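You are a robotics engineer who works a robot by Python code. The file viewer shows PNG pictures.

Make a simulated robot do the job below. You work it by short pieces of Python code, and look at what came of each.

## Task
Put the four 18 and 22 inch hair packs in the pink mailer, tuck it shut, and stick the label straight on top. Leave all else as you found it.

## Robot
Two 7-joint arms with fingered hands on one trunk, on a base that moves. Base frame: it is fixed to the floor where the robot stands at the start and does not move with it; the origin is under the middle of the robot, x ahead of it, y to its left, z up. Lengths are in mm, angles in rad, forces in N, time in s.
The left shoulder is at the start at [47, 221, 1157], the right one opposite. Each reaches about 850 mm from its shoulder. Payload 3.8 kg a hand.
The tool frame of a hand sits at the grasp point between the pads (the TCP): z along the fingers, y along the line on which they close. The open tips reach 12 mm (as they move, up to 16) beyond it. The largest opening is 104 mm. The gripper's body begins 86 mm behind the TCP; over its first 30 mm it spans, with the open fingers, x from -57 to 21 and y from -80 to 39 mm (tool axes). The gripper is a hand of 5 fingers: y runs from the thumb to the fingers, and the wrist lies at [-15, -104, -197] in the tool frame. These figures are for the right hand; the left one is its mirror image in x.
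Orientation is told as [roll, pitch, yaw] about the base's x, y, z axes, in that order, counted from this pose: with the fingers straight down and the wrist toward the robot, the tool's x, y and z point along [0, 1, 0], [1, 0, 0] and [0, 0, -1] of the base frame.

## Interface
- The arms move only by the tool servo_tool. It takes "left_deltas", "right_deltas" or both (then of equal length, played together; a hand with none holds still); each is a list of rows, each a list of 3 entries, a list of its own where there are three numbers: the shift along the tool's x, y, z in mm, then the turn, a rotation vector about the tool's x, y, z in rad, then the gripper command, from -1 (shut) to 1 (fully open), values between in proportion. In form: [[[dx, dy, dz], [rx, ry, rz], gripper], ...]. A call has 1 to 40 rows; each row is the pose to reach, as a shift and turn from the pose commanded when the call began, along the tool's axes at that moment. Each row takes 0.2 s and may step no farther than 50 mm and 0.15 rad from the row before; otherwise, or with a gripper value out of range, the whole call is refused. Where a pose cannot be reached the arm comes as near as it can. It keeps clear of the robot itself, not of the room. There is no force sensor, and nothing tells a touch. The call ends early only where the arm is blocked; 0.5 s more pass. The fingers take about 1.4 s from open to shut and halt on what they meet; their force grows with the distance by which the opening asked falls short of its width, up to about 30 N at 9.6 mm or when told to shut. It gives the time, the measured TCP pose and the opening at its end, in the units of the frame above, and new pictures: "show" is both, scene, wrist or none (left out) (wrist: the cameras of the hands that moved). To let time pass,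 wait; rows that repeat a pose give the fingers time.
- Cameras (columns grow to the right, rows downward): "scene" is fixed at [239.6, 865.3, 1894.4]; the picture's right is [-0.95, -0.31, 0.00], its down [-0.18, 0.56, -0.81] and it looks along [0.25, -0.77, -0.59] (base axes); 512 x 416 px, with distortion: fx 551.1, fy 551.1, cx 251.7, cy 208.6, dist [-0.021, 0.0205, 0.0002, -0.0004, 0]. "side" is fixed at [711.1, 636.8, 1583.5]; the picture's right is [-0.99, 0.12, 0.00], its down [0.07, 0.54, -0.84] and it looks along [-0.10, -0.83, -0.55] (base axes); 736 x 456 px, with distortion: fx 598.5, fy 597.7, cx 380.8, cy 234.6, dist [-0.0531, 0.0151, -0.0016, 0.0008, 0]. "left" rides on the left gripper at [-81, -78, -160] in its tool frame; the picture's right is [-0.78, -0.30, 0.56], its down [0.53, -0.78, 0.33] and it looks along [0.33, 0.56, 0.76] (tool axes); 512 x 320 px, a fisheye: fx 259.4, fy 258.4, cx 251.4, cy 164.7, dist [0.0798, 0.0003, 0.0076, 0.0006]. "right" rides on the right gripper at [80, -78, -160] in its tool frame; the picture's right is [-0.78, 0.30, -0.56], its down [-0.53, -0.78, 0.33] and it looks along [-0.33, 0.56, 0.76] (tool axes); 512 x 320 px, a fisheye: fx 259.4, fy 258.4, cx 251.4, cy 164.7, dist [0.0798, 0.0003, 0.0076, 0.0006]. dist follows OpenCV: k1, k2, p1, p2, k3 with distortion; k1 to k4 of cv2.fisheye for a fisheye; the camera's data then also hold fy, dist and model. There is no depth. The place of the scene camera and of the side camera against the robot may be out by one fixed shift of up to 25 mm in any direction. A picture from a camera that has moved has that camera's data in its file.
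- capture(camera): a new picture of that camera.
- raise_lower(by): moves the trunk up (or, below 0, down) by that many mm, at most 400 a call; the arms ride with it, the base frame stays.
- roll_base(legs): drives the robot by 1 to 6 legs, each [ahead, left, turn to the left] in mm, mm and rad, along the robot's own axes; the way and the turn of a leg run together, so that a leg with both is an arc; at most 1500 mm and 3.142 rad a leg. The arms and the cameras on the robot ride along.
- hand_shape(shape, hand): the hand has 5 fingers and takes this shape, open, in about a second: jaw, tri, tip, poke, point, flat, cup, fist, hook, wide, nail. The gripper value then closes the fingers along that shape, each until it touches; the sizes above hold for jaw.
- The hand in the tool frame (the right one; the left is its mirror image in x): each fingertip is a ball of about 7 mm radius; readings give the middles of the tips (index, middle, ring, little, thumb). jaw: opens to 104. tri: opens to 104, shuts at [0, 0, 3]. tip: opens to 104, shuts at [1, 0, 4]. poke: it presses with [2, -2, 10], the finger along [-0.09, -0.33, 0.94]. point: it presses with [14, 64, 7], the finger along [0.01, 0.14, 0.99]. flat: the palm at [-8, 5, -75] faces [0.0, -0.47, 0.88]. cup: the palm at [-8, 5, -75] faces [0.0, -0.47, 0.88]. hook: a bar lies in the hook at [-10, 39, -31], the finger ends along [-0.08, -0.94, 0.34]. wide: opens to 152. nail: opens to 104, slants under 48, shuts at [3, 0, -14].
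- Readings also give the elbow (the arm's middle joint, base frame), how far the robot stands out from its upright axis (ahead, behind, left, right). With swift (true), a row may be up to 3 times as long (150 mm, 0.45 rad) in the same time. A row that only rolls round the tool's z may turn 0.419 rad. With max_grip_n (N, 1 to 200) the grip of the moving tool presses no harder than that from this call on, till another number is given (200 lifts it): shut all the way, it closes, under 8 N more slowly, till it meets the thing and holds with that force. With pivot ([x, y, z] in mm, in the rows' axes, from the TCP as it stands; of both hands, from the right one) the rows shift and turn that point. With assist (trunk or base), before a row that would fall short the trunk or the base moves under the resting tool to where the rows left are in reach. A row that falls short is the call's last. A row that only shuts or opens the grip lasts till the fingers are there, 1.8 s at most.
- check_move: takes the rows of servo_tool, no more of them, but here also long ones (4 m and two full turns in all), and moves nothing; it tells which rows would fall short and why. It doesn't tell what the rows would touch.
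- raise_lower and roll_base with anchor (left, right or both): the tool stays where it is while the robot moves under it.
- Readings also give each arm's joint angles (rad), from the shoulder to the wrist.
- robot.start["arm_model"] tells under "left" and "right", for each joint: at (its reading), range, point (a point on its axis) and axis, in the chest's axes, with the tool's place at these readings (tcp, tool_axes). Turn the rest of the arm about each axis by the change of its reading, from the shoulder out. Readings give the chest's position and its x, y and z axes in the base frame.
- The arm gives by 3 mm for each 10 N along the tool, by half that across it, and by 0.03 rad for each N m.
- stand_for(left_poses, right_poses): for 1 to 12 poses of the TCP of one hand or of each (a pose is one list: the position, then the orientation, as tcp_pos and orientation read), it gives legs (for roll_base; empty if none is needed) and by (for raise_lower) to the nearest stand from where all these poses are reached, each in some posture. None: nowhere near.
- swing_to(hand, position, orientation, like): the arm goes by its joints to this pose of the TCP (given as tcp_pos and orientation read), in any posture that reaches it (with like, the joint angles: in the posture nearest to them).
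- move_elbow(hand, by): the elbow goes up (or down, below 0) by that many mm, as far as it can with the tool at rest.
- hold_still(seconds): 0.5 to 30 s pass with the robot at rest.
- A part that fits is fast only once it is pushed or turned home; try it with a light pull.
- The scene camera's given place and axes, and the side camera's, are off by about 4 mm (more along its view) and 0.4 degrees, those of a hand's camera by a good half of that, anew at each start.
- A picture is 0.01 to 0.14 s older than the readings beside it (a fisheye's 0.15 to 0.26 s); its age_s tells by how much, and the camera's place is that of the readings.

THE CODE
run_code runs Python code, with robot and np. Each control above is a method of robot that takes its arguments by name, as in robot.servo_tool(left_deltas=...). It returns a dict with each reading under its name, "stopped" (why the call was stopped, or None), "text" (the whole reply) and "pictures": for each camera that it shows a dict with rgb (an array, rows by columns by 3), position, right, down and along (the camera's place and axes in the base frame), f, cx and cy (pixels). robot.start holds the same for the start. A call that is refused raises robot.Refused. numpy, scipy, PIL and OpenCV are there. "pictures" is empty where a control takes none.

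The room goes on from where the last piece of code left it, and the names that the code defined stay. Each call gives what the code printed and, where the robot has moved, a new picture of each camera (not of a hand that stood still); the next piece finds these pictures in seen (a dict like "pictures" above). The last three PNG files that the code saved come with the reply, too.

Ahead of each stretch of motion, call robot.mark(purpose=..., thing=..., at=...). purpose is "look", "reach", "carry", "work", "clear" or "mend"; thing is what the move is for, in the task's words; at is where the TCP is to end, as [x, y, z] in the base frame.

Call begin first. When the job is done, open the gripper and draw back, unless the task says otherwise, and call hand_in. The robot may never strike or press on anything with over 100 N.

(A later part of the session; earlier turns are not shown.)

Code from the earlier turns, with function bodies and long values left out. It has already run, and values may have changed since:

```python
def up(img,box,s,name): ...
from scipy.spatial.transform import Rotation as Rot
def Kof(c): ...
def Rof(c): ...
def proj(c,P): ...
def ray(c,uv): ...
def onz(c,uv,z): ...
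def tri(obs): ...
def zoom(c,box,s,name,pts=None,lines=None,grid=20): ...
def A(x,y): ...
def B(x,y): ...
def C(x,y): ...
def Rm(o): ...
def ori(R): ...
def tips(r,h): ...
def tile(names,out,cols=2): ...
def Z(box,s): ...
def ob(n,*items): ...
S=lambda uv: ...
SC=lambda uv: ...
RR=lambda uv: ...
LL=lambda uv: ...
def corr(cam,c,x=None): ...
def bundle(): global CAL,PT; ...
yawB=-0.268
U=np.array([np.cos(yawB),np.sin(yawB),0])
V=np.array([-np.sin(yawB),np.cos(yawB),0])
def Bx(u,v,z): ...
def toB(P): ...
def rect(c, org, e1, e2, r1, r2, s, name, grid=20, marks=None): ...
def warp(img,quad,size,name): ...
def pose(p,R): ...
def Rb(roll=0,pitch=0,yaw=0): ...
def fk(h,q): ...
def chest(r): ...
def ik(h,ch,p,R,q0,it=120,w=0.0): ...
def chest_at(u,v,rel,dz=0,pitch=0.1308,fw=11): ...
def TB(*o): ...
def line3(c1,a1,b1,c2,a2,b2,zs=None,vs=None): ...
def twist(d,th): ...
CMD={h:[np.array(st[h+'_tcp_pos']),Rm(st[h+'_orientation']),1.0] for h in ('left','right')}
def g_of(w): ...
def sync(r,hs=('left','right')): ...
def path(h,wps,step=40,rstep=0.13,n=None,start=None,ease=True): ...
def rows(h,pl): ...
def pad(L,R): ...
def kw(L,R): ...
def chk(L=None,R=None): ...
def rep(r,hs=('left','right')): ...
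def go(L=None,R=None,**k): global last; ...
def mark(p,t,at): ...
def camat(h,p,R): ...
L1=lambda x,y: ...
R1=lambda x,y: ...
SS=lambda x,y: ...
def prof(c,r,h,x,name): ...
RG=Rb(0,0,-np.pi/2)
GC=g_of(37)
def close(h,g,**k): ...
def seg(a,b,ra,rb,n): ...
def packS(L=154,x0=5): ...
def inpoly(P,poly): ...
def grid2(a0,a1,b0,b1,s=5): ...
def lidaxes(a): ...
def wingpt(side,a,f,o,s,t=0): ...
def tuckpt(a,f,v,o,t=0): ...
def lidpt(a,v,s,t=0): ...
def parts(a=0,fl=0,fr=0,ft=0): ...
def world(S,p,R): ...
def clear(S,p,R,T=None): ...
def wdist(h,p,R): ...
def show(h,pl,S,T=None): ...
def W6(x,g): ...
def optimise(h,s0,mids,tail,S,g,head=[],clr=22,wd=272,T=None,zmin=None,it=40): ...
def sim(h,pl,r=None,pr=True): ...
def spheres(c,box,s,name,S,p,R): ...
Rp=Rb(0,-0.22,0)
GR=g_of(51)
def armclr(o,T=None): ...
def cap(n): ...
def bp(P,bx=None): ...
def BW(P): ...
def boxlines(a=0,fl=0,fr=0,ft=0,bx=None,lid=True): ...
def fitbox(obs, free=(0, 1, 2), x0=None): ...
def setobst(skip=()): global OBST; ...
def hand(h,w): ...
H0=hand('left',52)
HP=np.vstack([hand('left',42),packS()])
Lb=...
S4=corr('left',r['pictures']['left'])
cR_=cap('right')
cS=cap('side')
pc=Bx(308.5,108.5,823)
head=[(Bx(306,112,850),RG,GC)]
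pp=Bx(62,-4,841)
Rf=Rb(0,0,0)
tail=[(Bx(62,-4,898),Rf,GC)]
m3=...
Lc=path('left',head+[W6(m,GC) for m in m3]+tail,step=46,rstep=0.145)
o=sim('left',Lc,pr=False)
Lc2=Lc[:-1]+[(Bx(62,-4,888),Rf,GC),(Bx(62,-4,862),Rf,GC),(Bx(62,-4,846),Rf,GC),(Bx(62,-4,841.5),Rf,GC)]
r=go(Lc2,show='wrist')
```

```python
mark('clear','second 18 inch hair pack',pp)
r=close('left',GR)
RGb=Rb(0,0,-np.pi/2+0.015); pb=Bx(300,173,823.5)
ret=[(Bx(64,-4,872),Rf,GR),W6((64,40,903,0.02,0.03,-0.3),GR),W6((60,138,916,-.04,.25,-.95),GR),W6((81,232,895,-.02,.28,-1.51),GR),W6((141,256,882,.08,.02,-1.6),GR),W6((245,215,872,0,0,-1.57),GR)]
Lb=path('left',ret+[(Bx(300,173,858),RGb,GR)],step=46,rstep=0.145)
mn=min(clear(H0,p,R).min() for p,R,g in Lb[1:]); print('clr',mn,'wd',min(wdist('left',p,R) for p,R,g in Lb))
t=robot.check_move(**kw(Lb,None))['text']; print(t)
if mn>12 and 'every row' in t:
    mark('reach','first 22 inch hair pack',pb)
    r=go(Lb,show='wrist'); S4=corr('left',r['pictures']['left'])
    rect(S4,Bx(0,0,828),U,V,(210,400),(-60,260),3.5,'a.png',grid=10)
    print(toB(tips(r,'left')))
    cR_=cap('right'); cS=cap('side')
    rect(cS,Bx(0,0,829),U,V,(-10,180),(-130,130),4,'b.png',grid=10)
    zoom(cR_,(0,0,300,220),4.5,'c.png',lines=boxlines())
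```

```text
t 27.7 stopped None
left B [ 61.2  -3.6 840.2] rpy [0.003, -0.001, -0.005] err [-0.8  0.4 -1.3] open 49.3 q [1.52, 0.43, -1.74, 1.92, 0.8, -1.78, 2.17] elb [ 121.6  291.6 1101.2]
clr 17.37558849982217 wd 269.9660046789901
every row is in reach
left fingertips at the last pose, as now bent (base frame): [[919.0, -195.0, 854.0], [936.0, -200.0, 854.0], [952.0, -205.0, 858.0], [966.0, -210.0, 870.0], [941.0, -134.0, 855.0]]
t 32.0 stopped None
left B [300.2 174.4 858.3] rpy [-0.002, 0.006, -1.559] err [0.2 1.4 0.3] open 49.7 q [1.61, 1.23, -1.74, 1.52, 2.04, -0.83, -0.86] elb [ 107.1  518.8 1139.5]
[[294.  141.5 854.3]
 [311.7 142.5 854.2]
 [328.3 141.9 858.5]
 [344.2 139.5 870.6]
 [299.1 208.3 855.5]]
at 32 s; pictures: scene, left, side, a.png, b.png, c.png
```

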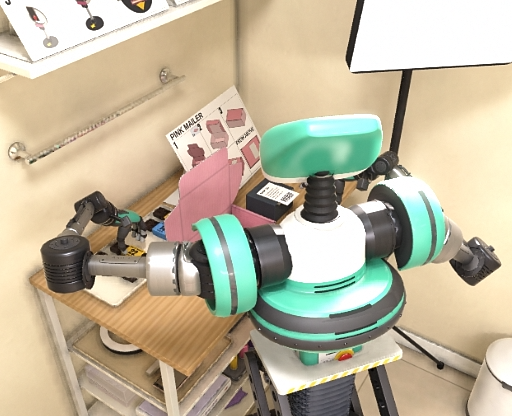

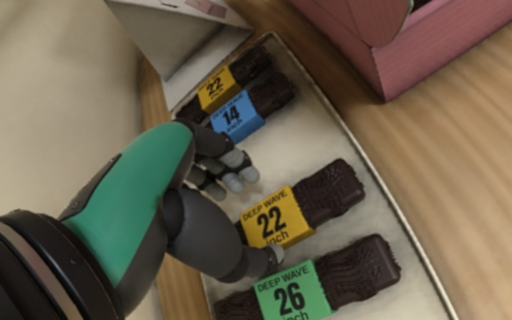

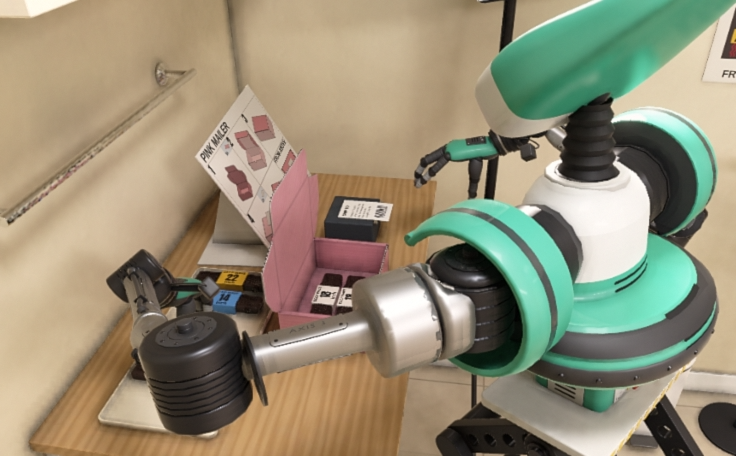

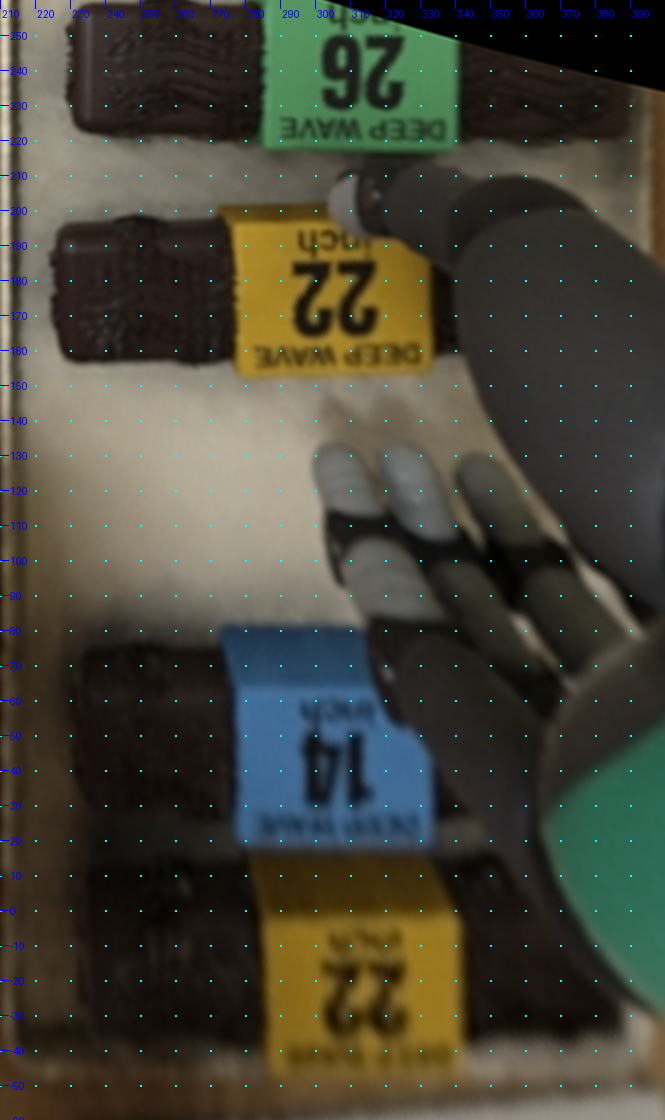

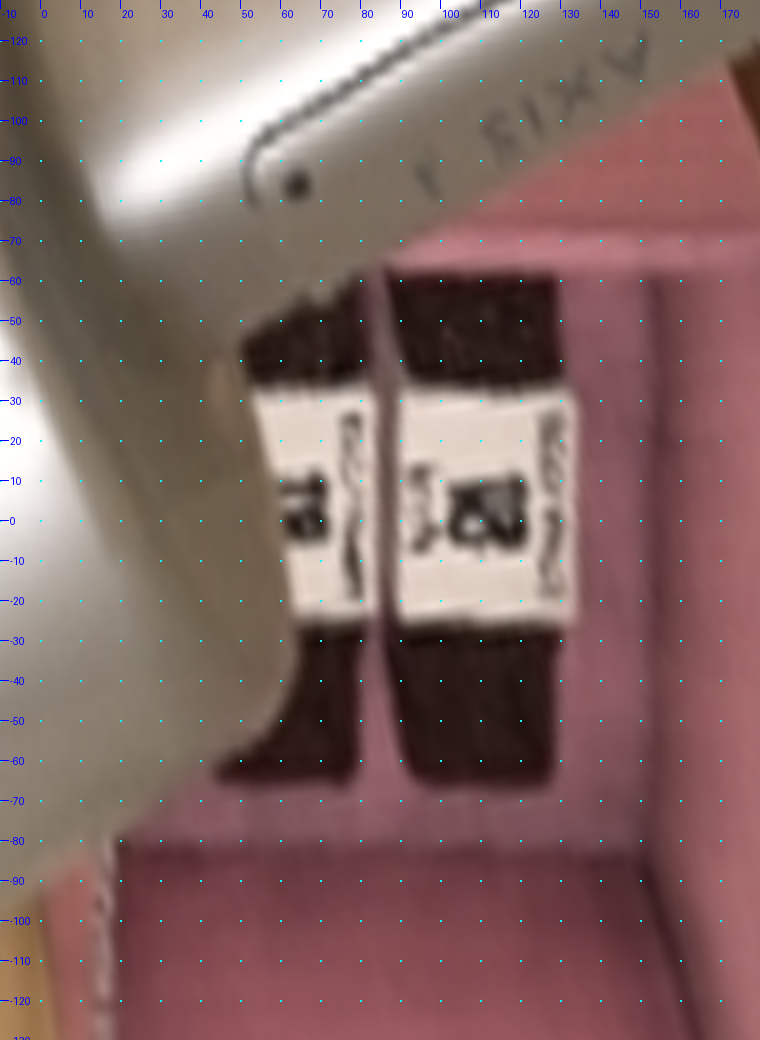

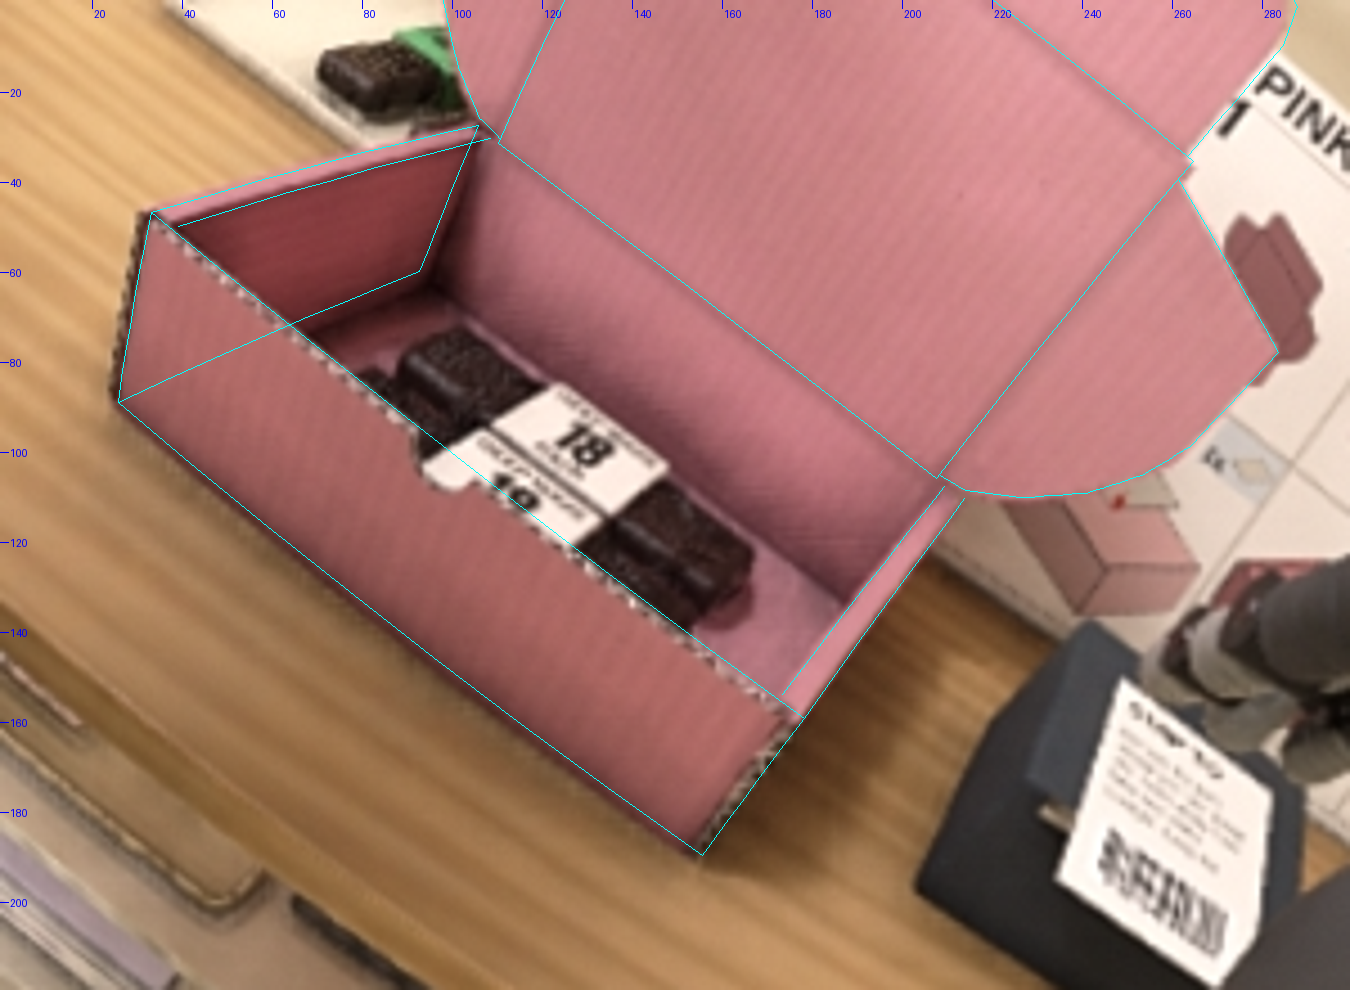

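```python
pb=Bx(299.5,173.5,824.5)
r=go([(Bx(299.7,173.4,838),RGb,GR),(pb,RGb,GR)])
r=close('left',GC)
if 38<r['left_opening']<47:
    pp=Bx(106,-3,852)
    wp=[(Bx(296,178,850),RGb,GC),W6((228,225,882,-.02,-.05,-1.5),GC),W6((140,254,891,0.01,.06,-1.41),GC),W6((72,223,902,-.04,.35,-1.29),GC),W6((64,135,921,.02,.28,-.79),GC),(Bx(90,-1,905),Rb(0,-0.2,0),GC)]
    Lc=path('left',wp,step=46,rstep=0.145)[:-1]+[(Bx(95,-3,895),Rb(0,-0.2,0),GC),(Bx(104,-3,872),Rp,GC),(Bx(106,-3,857),Rp,GC),(pp,Rp,GC)]
    cl_=[clear(HP,p,R).min() for p,R,g in Lc]; print(np.array(cl_),min(wdist('left',p,R) for p,R,g in Lc))
    t=robot.check_move(**kw(Lc,None))['text']; print(t)
    if min(cl_[:-4])>12 and min(cl_)>2 and 'every row' in t:
        mark('carry','first 22 inch hair pack',pp)
        r=go(Lc,show='wrist')
        zoom(corr('left',r['pictures']['left']),(170,60,510,320),3.6,'b.png')
        zoom(cap('right'),(0,0,300,220),4.5,'c.png',lines=boxlines())
```

```text
t 32.9 stopped None
left B [299.6 175.2 823. ] rpy [0.0, 0.006, -1.559] err [ 0.1  1.7 -1.5] open 49.7 q [1.59, 1.2, -1.81, 1.48, 2.08, -0.75, -0.92] elb [ 106.7  510.2 1134.7]
t 34.0 stopped None
left B [299.4 175.5 823.1] rpy [0.0, 0.006, -1.559] err [-0.1  2.  -1.4] open 40.2 q [1.58, 1.2, -1.8, 1.48, 2.08, -0.75, -0.92] elb [ 106.7  510.2 1134.7]
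[69.  55.1 47.9 29.2 22.5 22.6 19.  18.5 19.7 19.3 21.2 22.  23.4 24.  23.6 23.7 22.3 16.5  8.4  6.4  6.4] 271.86720120340794
every row is in reach
left fingertips at the last pose, as now bent (base frame): [[725.0, -297.0, 854.0], [729.0, -281.0, 854.0], [732.0, -264.0, 857.0], [731.0, -249.0, 869.0], [674.0, -278.0, 843.0]]
t 38.7 stopped None
left B [105.4  -2.5 851.9] rpy [-0.0, -0.22, -0.001] err [-0.6  0.5 -0.1] open 39.5 q [1.64, 0.39, -1.9, 1.9, 0.71, -1.8, 2.23] elb [ 119.   280.8 1129.6]
at 39 s; pictures: scene, left, side, b.png, c.png
```

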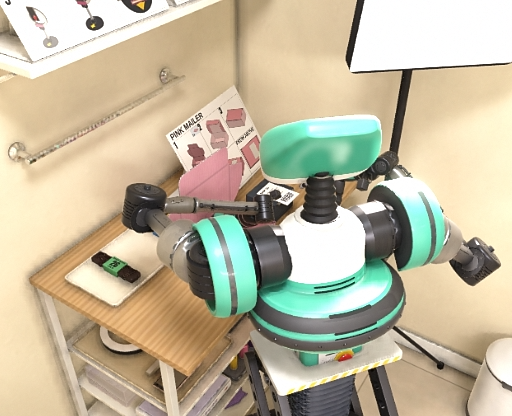

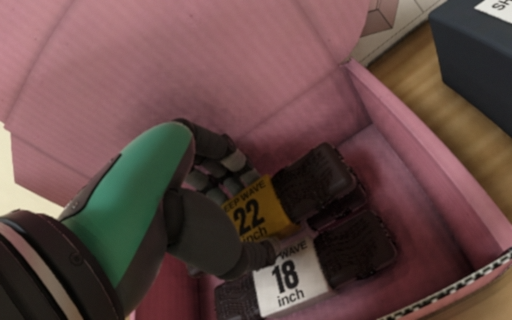

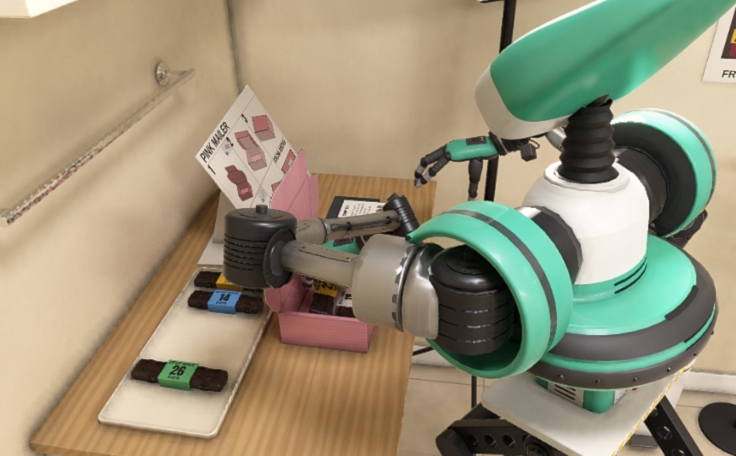

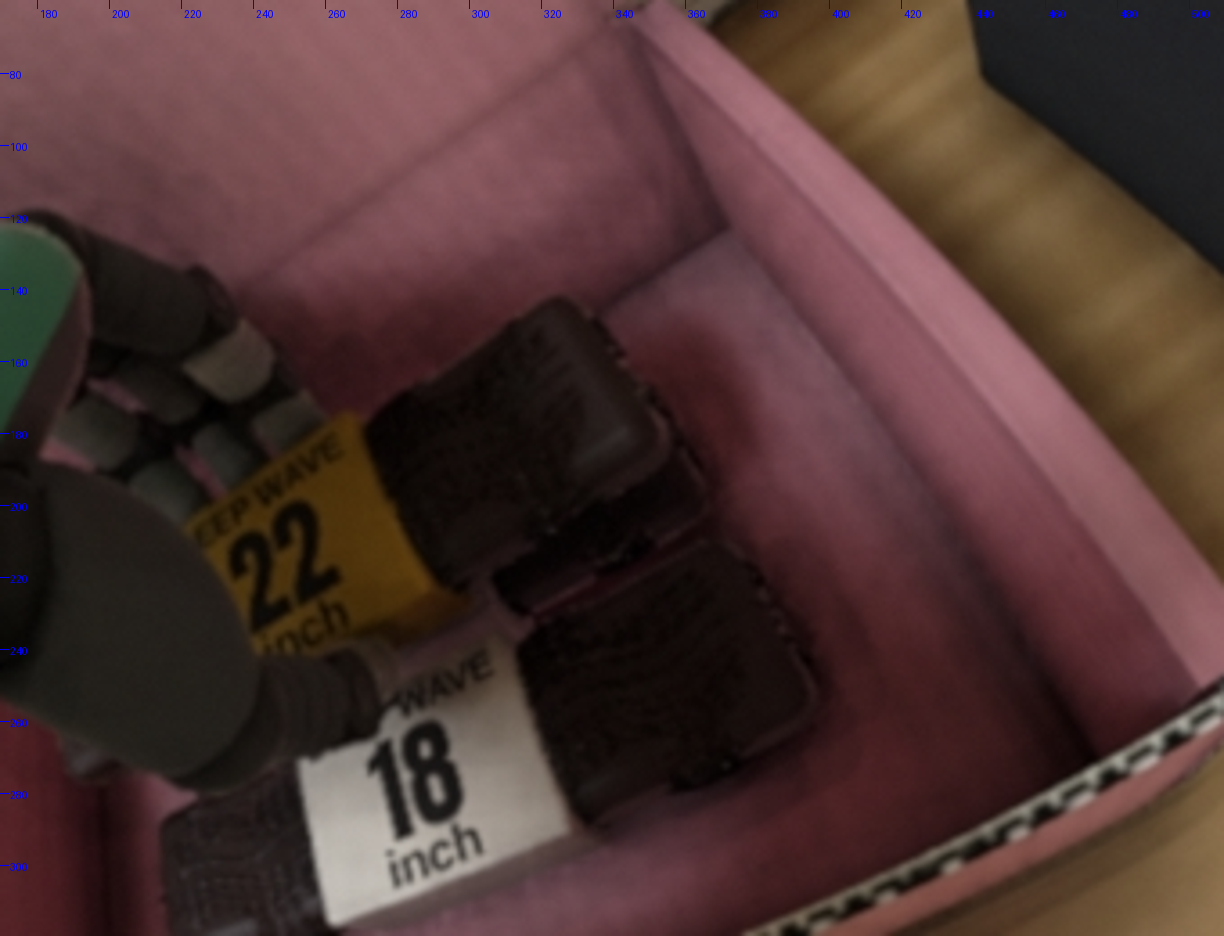

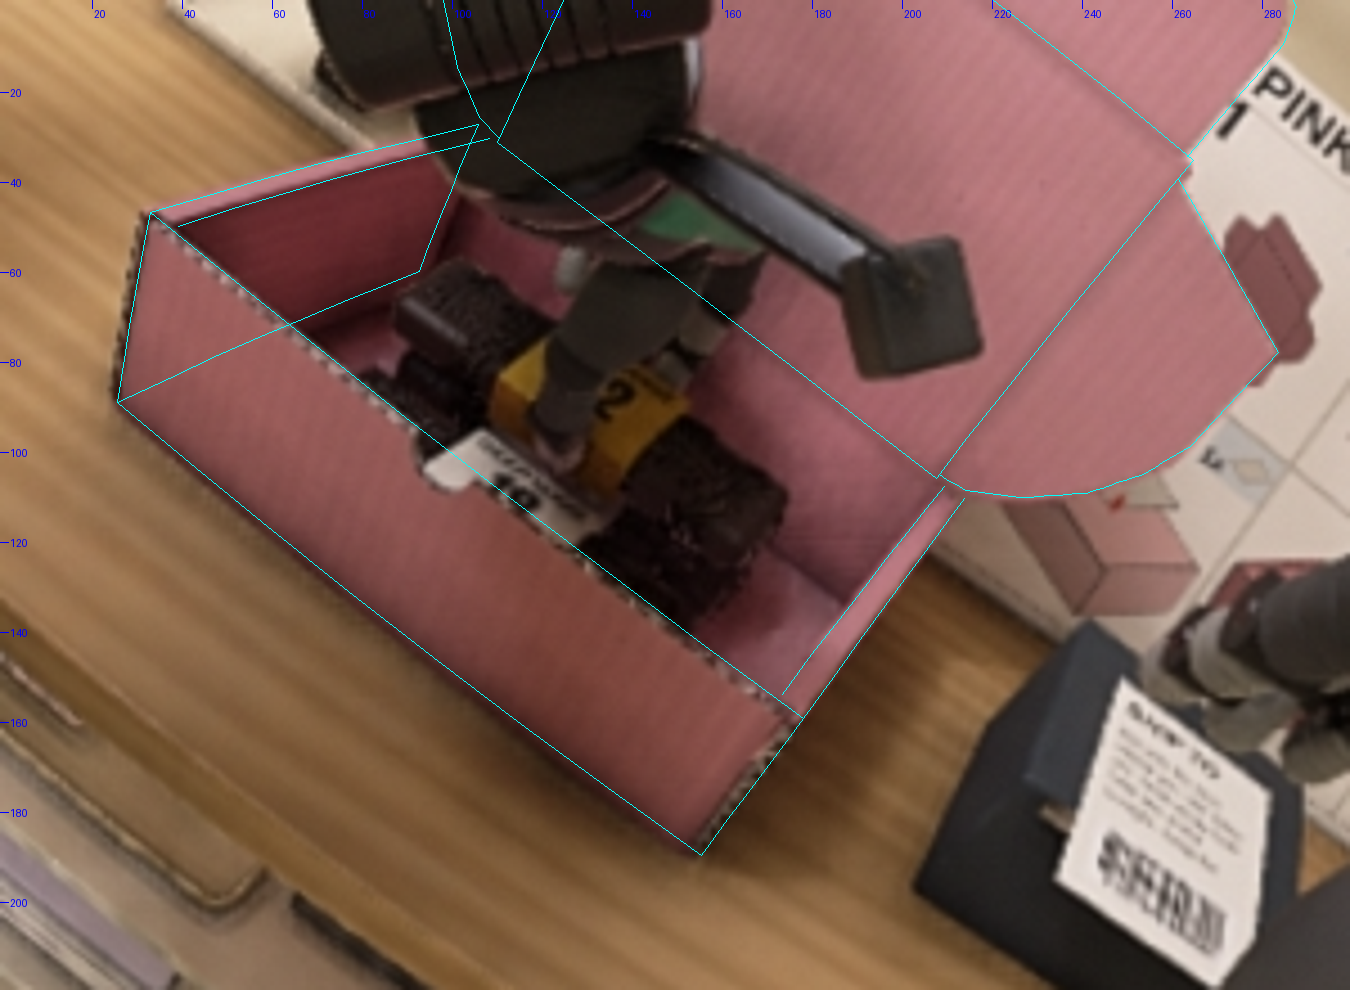

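```python
mark('clear','first 22 inch hair pack',pp)
r=go([(Bx(106,-3,850),Rp,GC),(Bx(106,-3,850),Rp,GR),(Bx(106,-3,850),Rp,GR)])
pd=Bx(310,-24.5,826)
ret=[(Bx(102,-3,880),Rp,GR),W6((72,32,905,0.02,-0.1,-0.28),GR),W6((60,138,916,-.04,.25,-.95),GR),W6((81,232,895,-.02,.28,-1.51),GR),W6((141,256,882,.08,.02,-1.6),GR),W6((245,200,875,0,0,-1.57),GR),W6((305,70,868,0,0,-1.57),GR)]
Lb=path('left',ret+[(Bx(310,-24.5,858),RG,GR)],step=46,rstep=0.145)
cl_=np.array([clear(H0,p,R).min() for p,R,g in Lb]); print('clr',cl_,'wd',min(wdist('left',p,R) for p,R,g in Lb))
full=Lb+[(pd,RG,GR)]; o=sim('left',full,pr=False); print(armclr(o)); print(o[-1][0],o[-1][2][[3,5]])
t=robot.check_move(**kw(full,None))['text']; print(t)
if cl_[1:].min()>12 and armclr(o).min()>30 and 'every row' in t:
    mark('reach','second 22 inch hair pack',pd)
    r=go(Lb,show='wrist'); S4=corr('left',r['pictures']['left'])
    rect(S4,Bx(0,0,828),U,V,(210,400),(-120,100),4,'a.png',grid=10)
    print(toB(tips(r,'left')))
    cR_=cap('right'); cS=cap('side')
    rect(cS,Bx(0,0,851),U,V,(-10,180),(-130,130),4,'b.png',grid=10)
    zoom(cR_,(0,0,300,220),4.5,'c.png',lines=boxlines())
```

```text
t 40.2 stopped None
left B [104.4  -2.6 848.9] rpy [-0.0, -0.22, -0.001] err [-1.6  0.4 -1.1] open 50.6 q [1.64, 0.39, -1.91, 1.9, 0.7, -1.79, 2.23] elb [ 120.8  278.1 1126.9]
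clr [ 6.6 20.6 28.1 28.7 28.3 27.2 25.2 21.  17.8 18.2 24.4 23.1 21.5 21.7 22.8 20.2 30.6 55.5 61.1 41.1 38.8 35.6 36.8 37.2] wd 271.77810962349645
[ 91.9 103.6 117.8 128.6 133.7 132.  124.  117.1 118.3 122.9 129.5 133.7 136.2 149.7 164.5 162.1 151.8 144.9 137.7 134.6 125.9 112.2  93.5  81.7  69.5]
[ 1.6  0.6 -1.9  0.9  2.2 -0.7 -0.8] [[ 134.5  328.9 1124.3]
 [ 325.    80.  1023.3]]
every row is in reach
left fingertips at the last pose, as now bent (base frame): [[876.0, -388.0, 821.0], [892.0, -393.0, 821.0], [908.0, -398.0, 824.0], [923.0, -403.0, 837.0], [899.0, -326.0, 823.0]]
t 45.6 stopped None
left B [309.6 -23.5 858. ] rpy [0.0, 0.002, -1.573] err [-0.4  1.   0. ] open 50.9 q [1.66, 0.59, -1.84, 0.97, 2.17, -0.79, -0.79] elb [ 133.1  334.1 1135.4]
[[303.8 -55.5 853.9]
 [321.2 -56.  853.8]
 [336.2 -56.9 857. ]
 [353.  -58.5 870.2]
 [309.   10.4 854.7]]
at 46 s; pictures: scene, left, side, a.png, b.png, c.png
```

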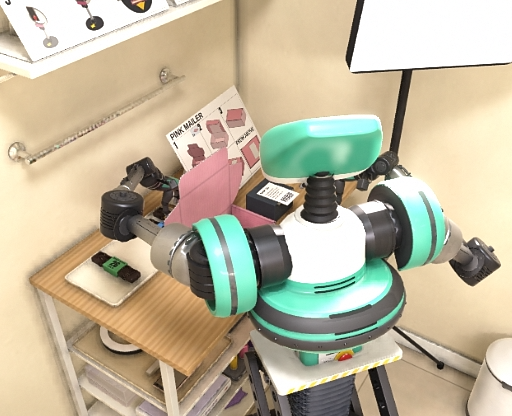

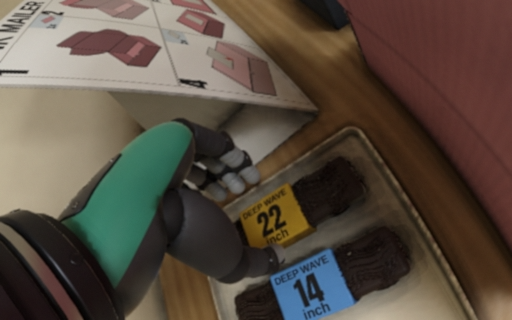

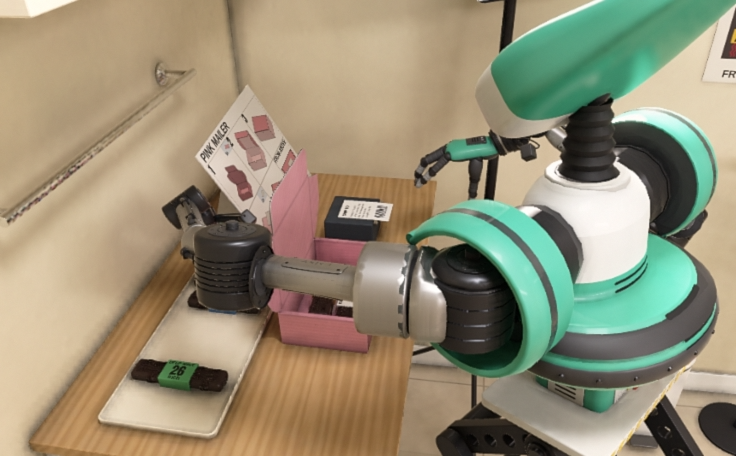

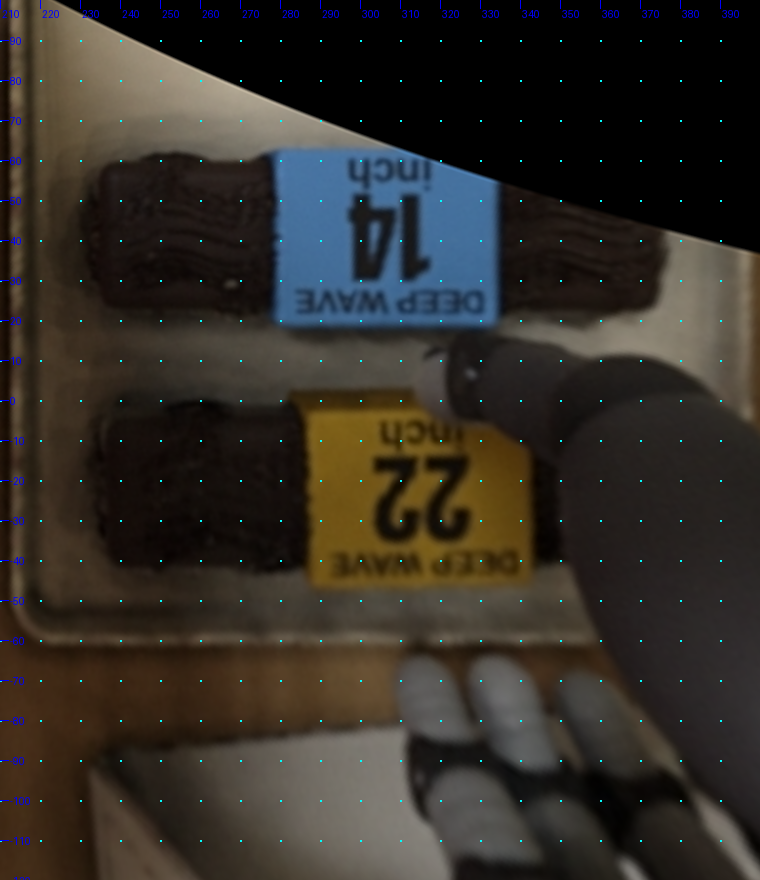

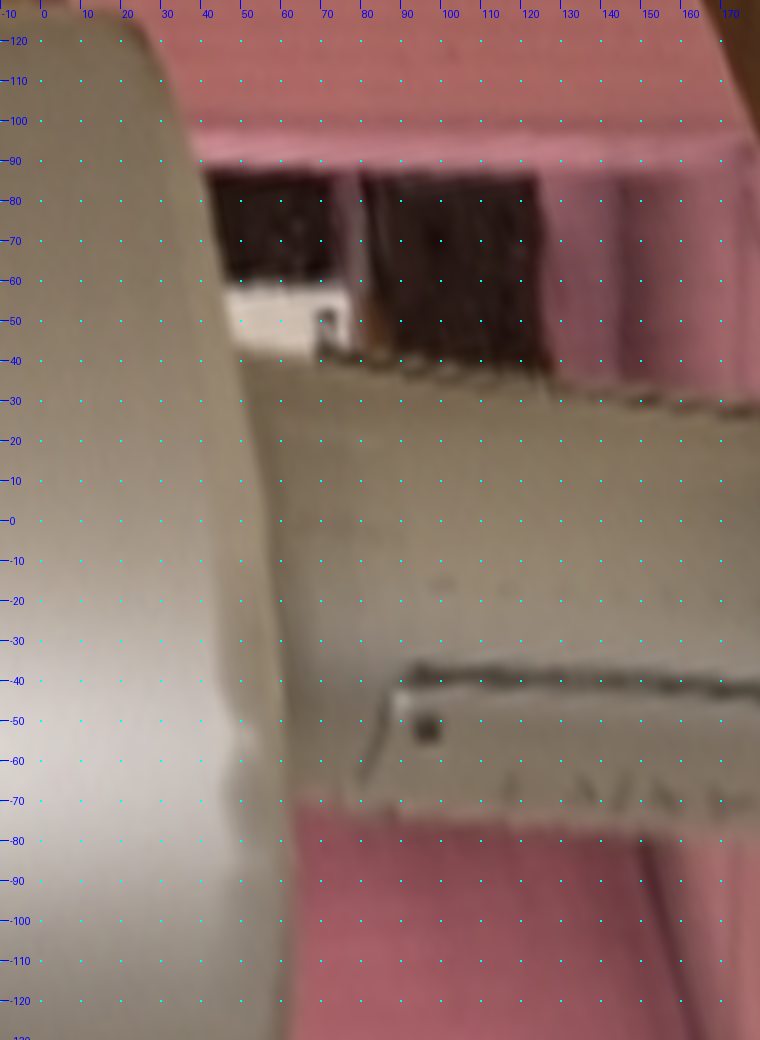

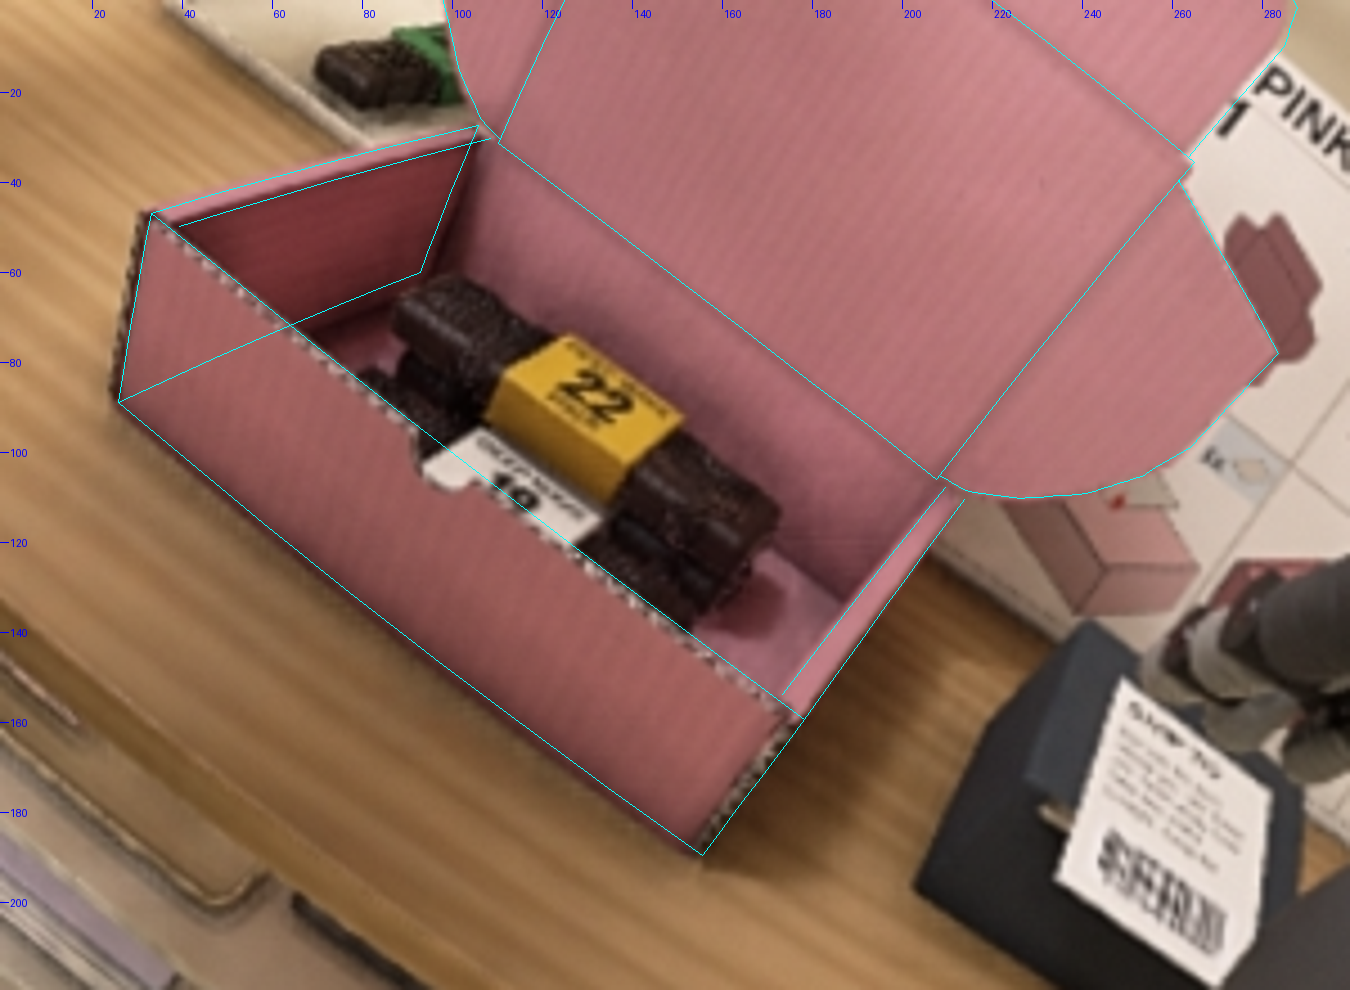

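```python
pd=Bx(310,-25.3,826)
r=go([(Bx(310,-25.3,839),RG,GR),(pd,RG,GR)])
r=close('left',GC)
if 38<r['left_opening']<47:
    pp=Bx(60,-3,861); Rq=Rb(0,-0.08,0)
    wp=[(Bx(308,-20,852),RG,GC),W6((298,85,876,0,0,-1.57),GC),W6((235,205,884,-.03,-.08,-1.5),GC),W6((140,254,891,0.01,.06,-1.41),GC),W6((72,223,902,-.04,.35,-1.29),GC),W6((64,135,921,.02,.28,-.79),GC),(Bx(61,-3,900),Rq,GC)]
    Lc=path('left',wp,step=46,rstep=0.145)[:-1]+[(Bx(60.5,-3,890),Rq,GC),(Bx(60,-3,869),Rq,GC),(pp,Rq,GC)]
    cl_=[clear(HP,p,R).min() for p,R,g in Lc]; print(np.array(cl_),min(wdist('left',p,R) for p,R,g in Lc),clear(H0,pp,Rq).min())
    o=sim('left',Lc,pr=False)
    t=robot.check_move(**kw(Lc,None))['text']; print(t)
    if min(cl_[:-3])>12 and min(cl_)>1 and armclr(o).min()>30 and 'every row' in t:
        mark('carry','second 22 inch hair pack',pp)
        r=go(Lc,show='wrist')
        zoom(corr('left',r['pictures']['left']),(170,60,510,320),3.6,'b.png')
        zoom(cap('right'),(0,0,300,220),4.5,'c.png',lines=boxlines())
```

```text
t 46.5 stopped None
left B [309.4 -25.  825.4] rpy [0.0, 0.002, -1.573] err [-0.6  0.3 -0.6] open 50.4 q [1.58, 0.56, -1.81, 0.91, 2.17, -0.77, -0.84] elb [ 131.9  326.  1119.9]
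t 47.8 stopped None
left B [309.6 -24.6 825.1] rpy [0.0, 0.002, -1.573] err [-0.4  0.7 -0.9] open 39.2 q [1.58, 0.56, -1.81, 0.91, 2.16, -0.77, -0.84] elb [ 131.9  326.  1119.9]
[35.5 31.4 35.  40.1 39.2 29.5 36.9 26.2 22.3 22.2 19.  18.4 19.1 18.4 21.  22.2 22.8 22.4 20.6 21.2 25.3 17.9  5.8  1.9] 272.17613297592044 -0.7878513464464305
every row is in reach
left fingertips at the last pose, as now bent (base frame): [[680.0, -285.0, 859.0], [684.0, -268.0, 859.0], [687.0, -252.0, 863.0], [689.0, -236.0, 874.0], [628.0, -265.0, 855.0]]
t 53.0 stopped None
left B [ 59.5  -4.  860.1] rpy [0.003, -0.079, -0.004] err [-0.5 -1.  -0.9] open 39.2 q [1.7, 0.37, -1.88, 1.96, 0.9, -1.77, 2.28] elb [ 118.8  272.6 1144.5]
at 53 s; pictures: scene, left, side, b.png, c.png
```

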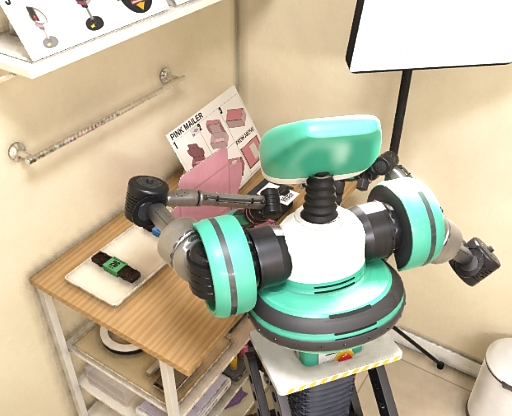

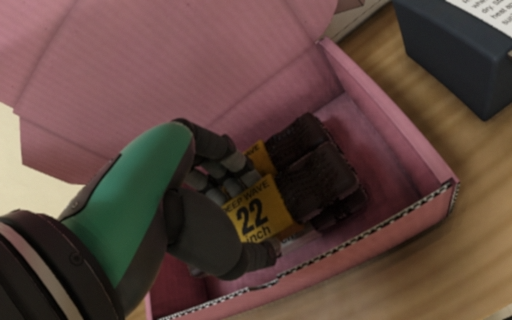

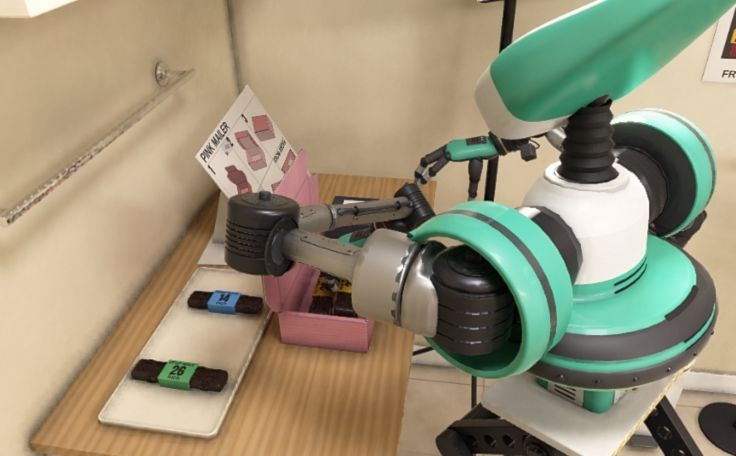

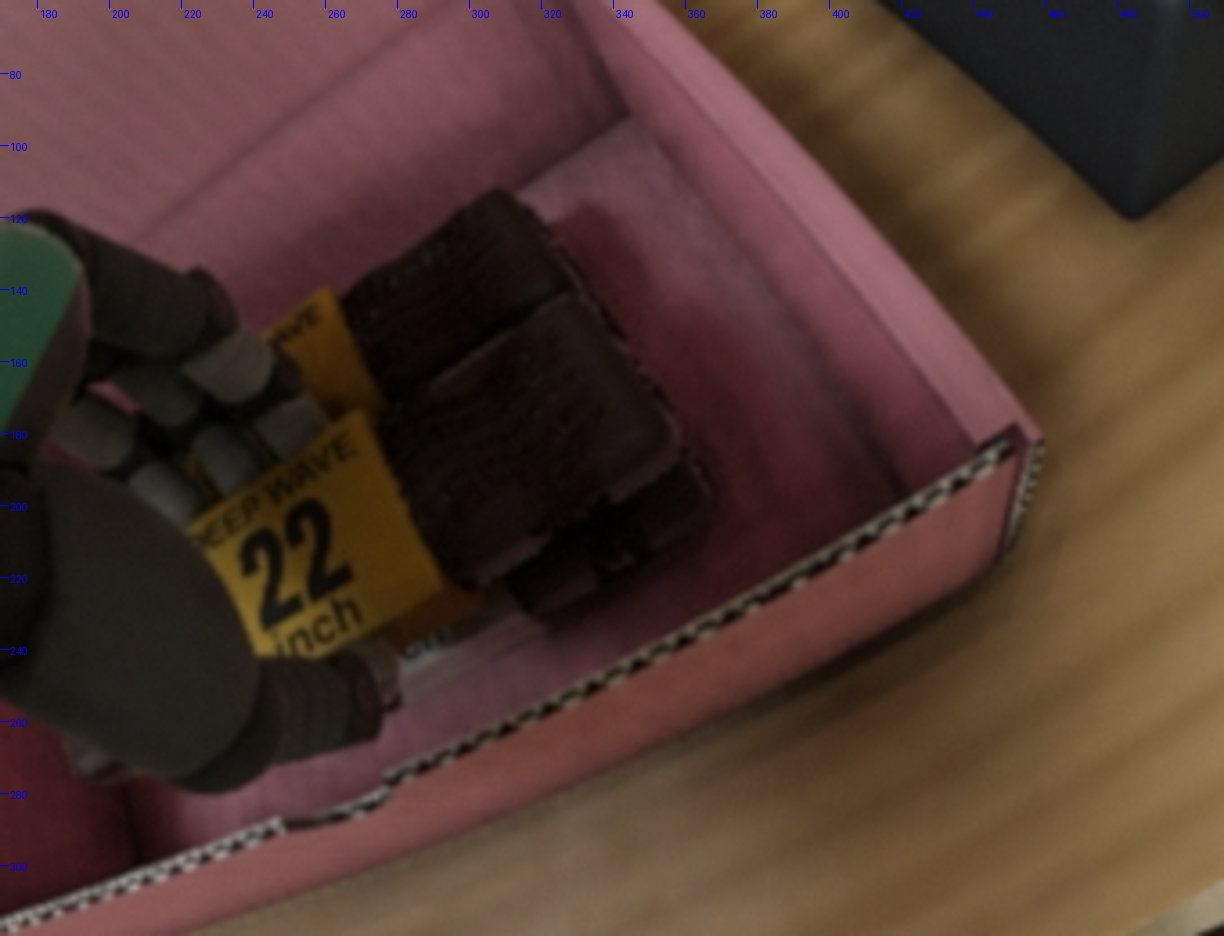

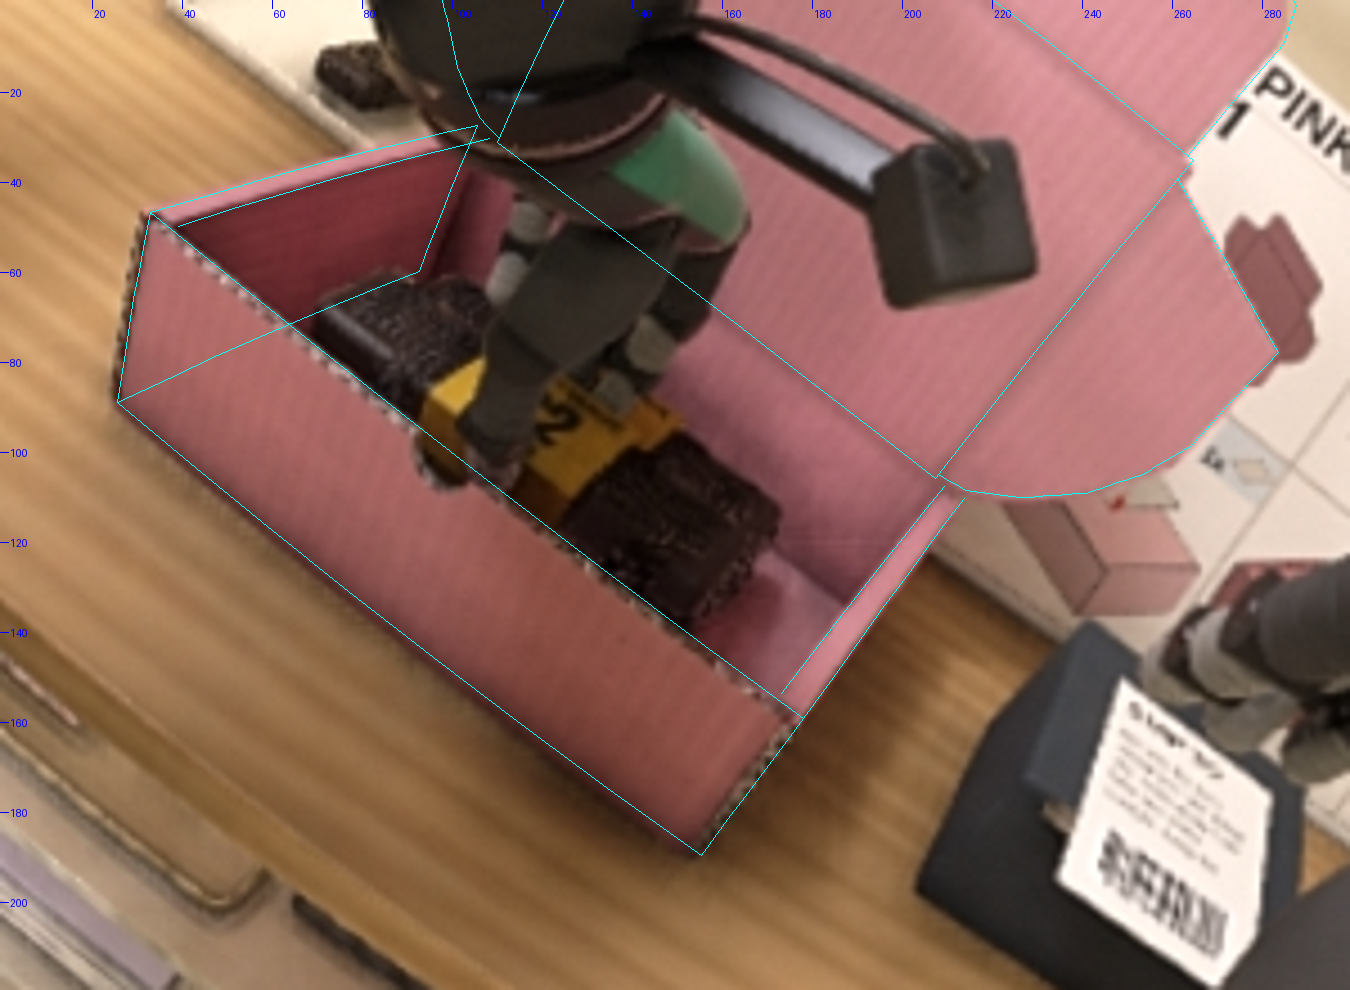

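```python
mark('clear','second 22 inch hair pack',pp)
r=close('left',GR,show='wrist')
BOX=np.array([5.6,1.0,-0.004]); setobst()
RZB=Rot.from_euler('z',yawB).as_matrix()
def RfromB(y,z):
    z=np.array(z,float);z/=np.linalg.norm(z);y=np.array(y,float);y-=z*(y@z);y/=np.linalg.norm(y); return RZB@np.c_[np.cross(y,z),y,z]
def HS(side,ang,tilt=0):
    # handshake: tool z is 'ang' off the inward direction (toward +u); tilt lifts the wrist
    z=np.array([np.sin(ang),-side*np.cos(ang),0]); y=np.array([np.cos(ang),side*np.sin(ang),0])
    z=z*np.cos(tilt)-np.array([0,0,1.])*np.sin(tilt); return RfromB(y,z)
def at(pB,R,off): return BW(pB)-R@np.array(off,float)
H1={h:hand(h,104) for h in ('left','right')}
for ang in (35,40,45,50):
  for tilt in (0,0.25):
    R=HS(1,np.radians(ang),tilt); p=at(bp(lidpt(0,98,78,-9.5)),R,(0,-59,2))
    d=clear(H1['left'],p,R); d2=np.sort(d[32:42]); i=np.r_[0:32,35:len(d)]; 
    pl=path('left',[(Bx(62,-3,900),Rq,GR),(p,R,1)]); o=sim('left',pl,pr=False)
    print(ang,tilt,toB(p),'thumb',d[32:42],'rest',d[i].min().round(1),H1['left'][i][d[i].argmin()],'wd',round(wdist('left',p,R)),np.round(o[-1][0],2).tolist(),round(o[-1][1]),o[-1][2][3])
```

```text
t 54.3 stopped None
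left B [ 61.4  -2.3 859.9] rpy [0.003, -0.079, -0.004] err [ 1.4  0.7 -1.1] open 50.4 q [1.7, 0.37, -1.88, 1.96, 0.9, -1.77, 2.28] elb [ 119.1  272.4 1148.4]
35 0 [200.7 134.7 956. ] thumb [ 0.8  5.6 10.4 12.4 14.4 16.3 15.6 17.7 23.2 22.2] rest 12.4 [ -3.3 -52.7 -33.   10.7] wd 304 [-0.22, 0.66, -0.34, 2.33, -1.03, -1.01, 2.98] 0 [-92.5 551.3 923.2]
35 0.25 [200.7 134.7 956.5] thumb [ 0.9  5.3  9.8 11.3 12.9 14.5 13.4 14.1 20.  18.3] rest 11.3 [ -3.3 -52.7 -33.   10.7] wd 273 [0.27, 1.14, -0.76, 2.44, -0.54, -1.43, 2.98] 0 [  33.7  561.1 1017.5]
40 0 [197.4 138.7 956. ] thumb [ 0.8  6.5 12.3 15.2 18.1 20.9 21.7 24.5 24.4 26.1] rest 15.2 [ -3.3 -52.7 -33.   10.7] wd 305 [-0.16, 0.66, -0.43, 2.32, -1.07, -1.16, 2.98] 0 [-83.5 542.8 919.7]
40 0.25 [197.4 138.6 956.5] thumb [ 0.8  6.1 11.5 13.9 16.4 18.9 19.2 20.9 20.7 22.1] rest 13.9 [ -3.3 -52.7 -33.   10.7] wd 274 [0.37, 1.09, -0.88, 2.43, -0.55, -1.57, 2.98] 0 [  40.6  546.  1008.5]
45 0 [193.8 142.4 956. ] thumb [ 0.7  7.2 14.  17.8 21.6 25.4 27.6 31.3 27.1 31. ] rest 17.8 [ -3.3 -52.7 -33.   10.7] wd 308 [-0.08, 0.67, -0.52, 2.31, -1.09, -1.32, 2.98] 0 [-70.7 532.4 917. ]
45 0.25 [193.8 142.3 956.5] thumb [ 0.8  6.8 13.1 16.4 19.7 23.1 24.9 27.7 23.2 26.9] rest 16.4 [ -3.3 -52.7 -33.   10.7] wd 278 [0.46, 1.04, -0.98, 2.42, -0.56, -1.71, 2.98] 0 [ 47.2 528.9 999.6]
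50 0 [189.9 145.7 956. ] thumb [ 0.7  7.9 15.5 20.2 24.9 29.5 33.3 38.1 31.1 36.6] rest 20.2 [ -3.3 -52.7 -33.   10.7] wd 314 [0.01, 0.68, -0.63, 2.29, -1.1, -1.48, 2.98] 0 [-54.9 519.7 915.4]
50 0.25 [189.9 145.7 956.5] thumb [ 0.7  7.5 14.6 18.7 22.9 27.1 30.3 34.5 27.  32.5] rest 18.7 [ -3.3 -52.7 -33.   10.7] wd 284 [0.54, 0.98, -1.06, 2.4, -0.58, -1.85, 2.98] 0 [ 53.2 510.4 991.2]
at 54 s; pictures: scene, left, side
```

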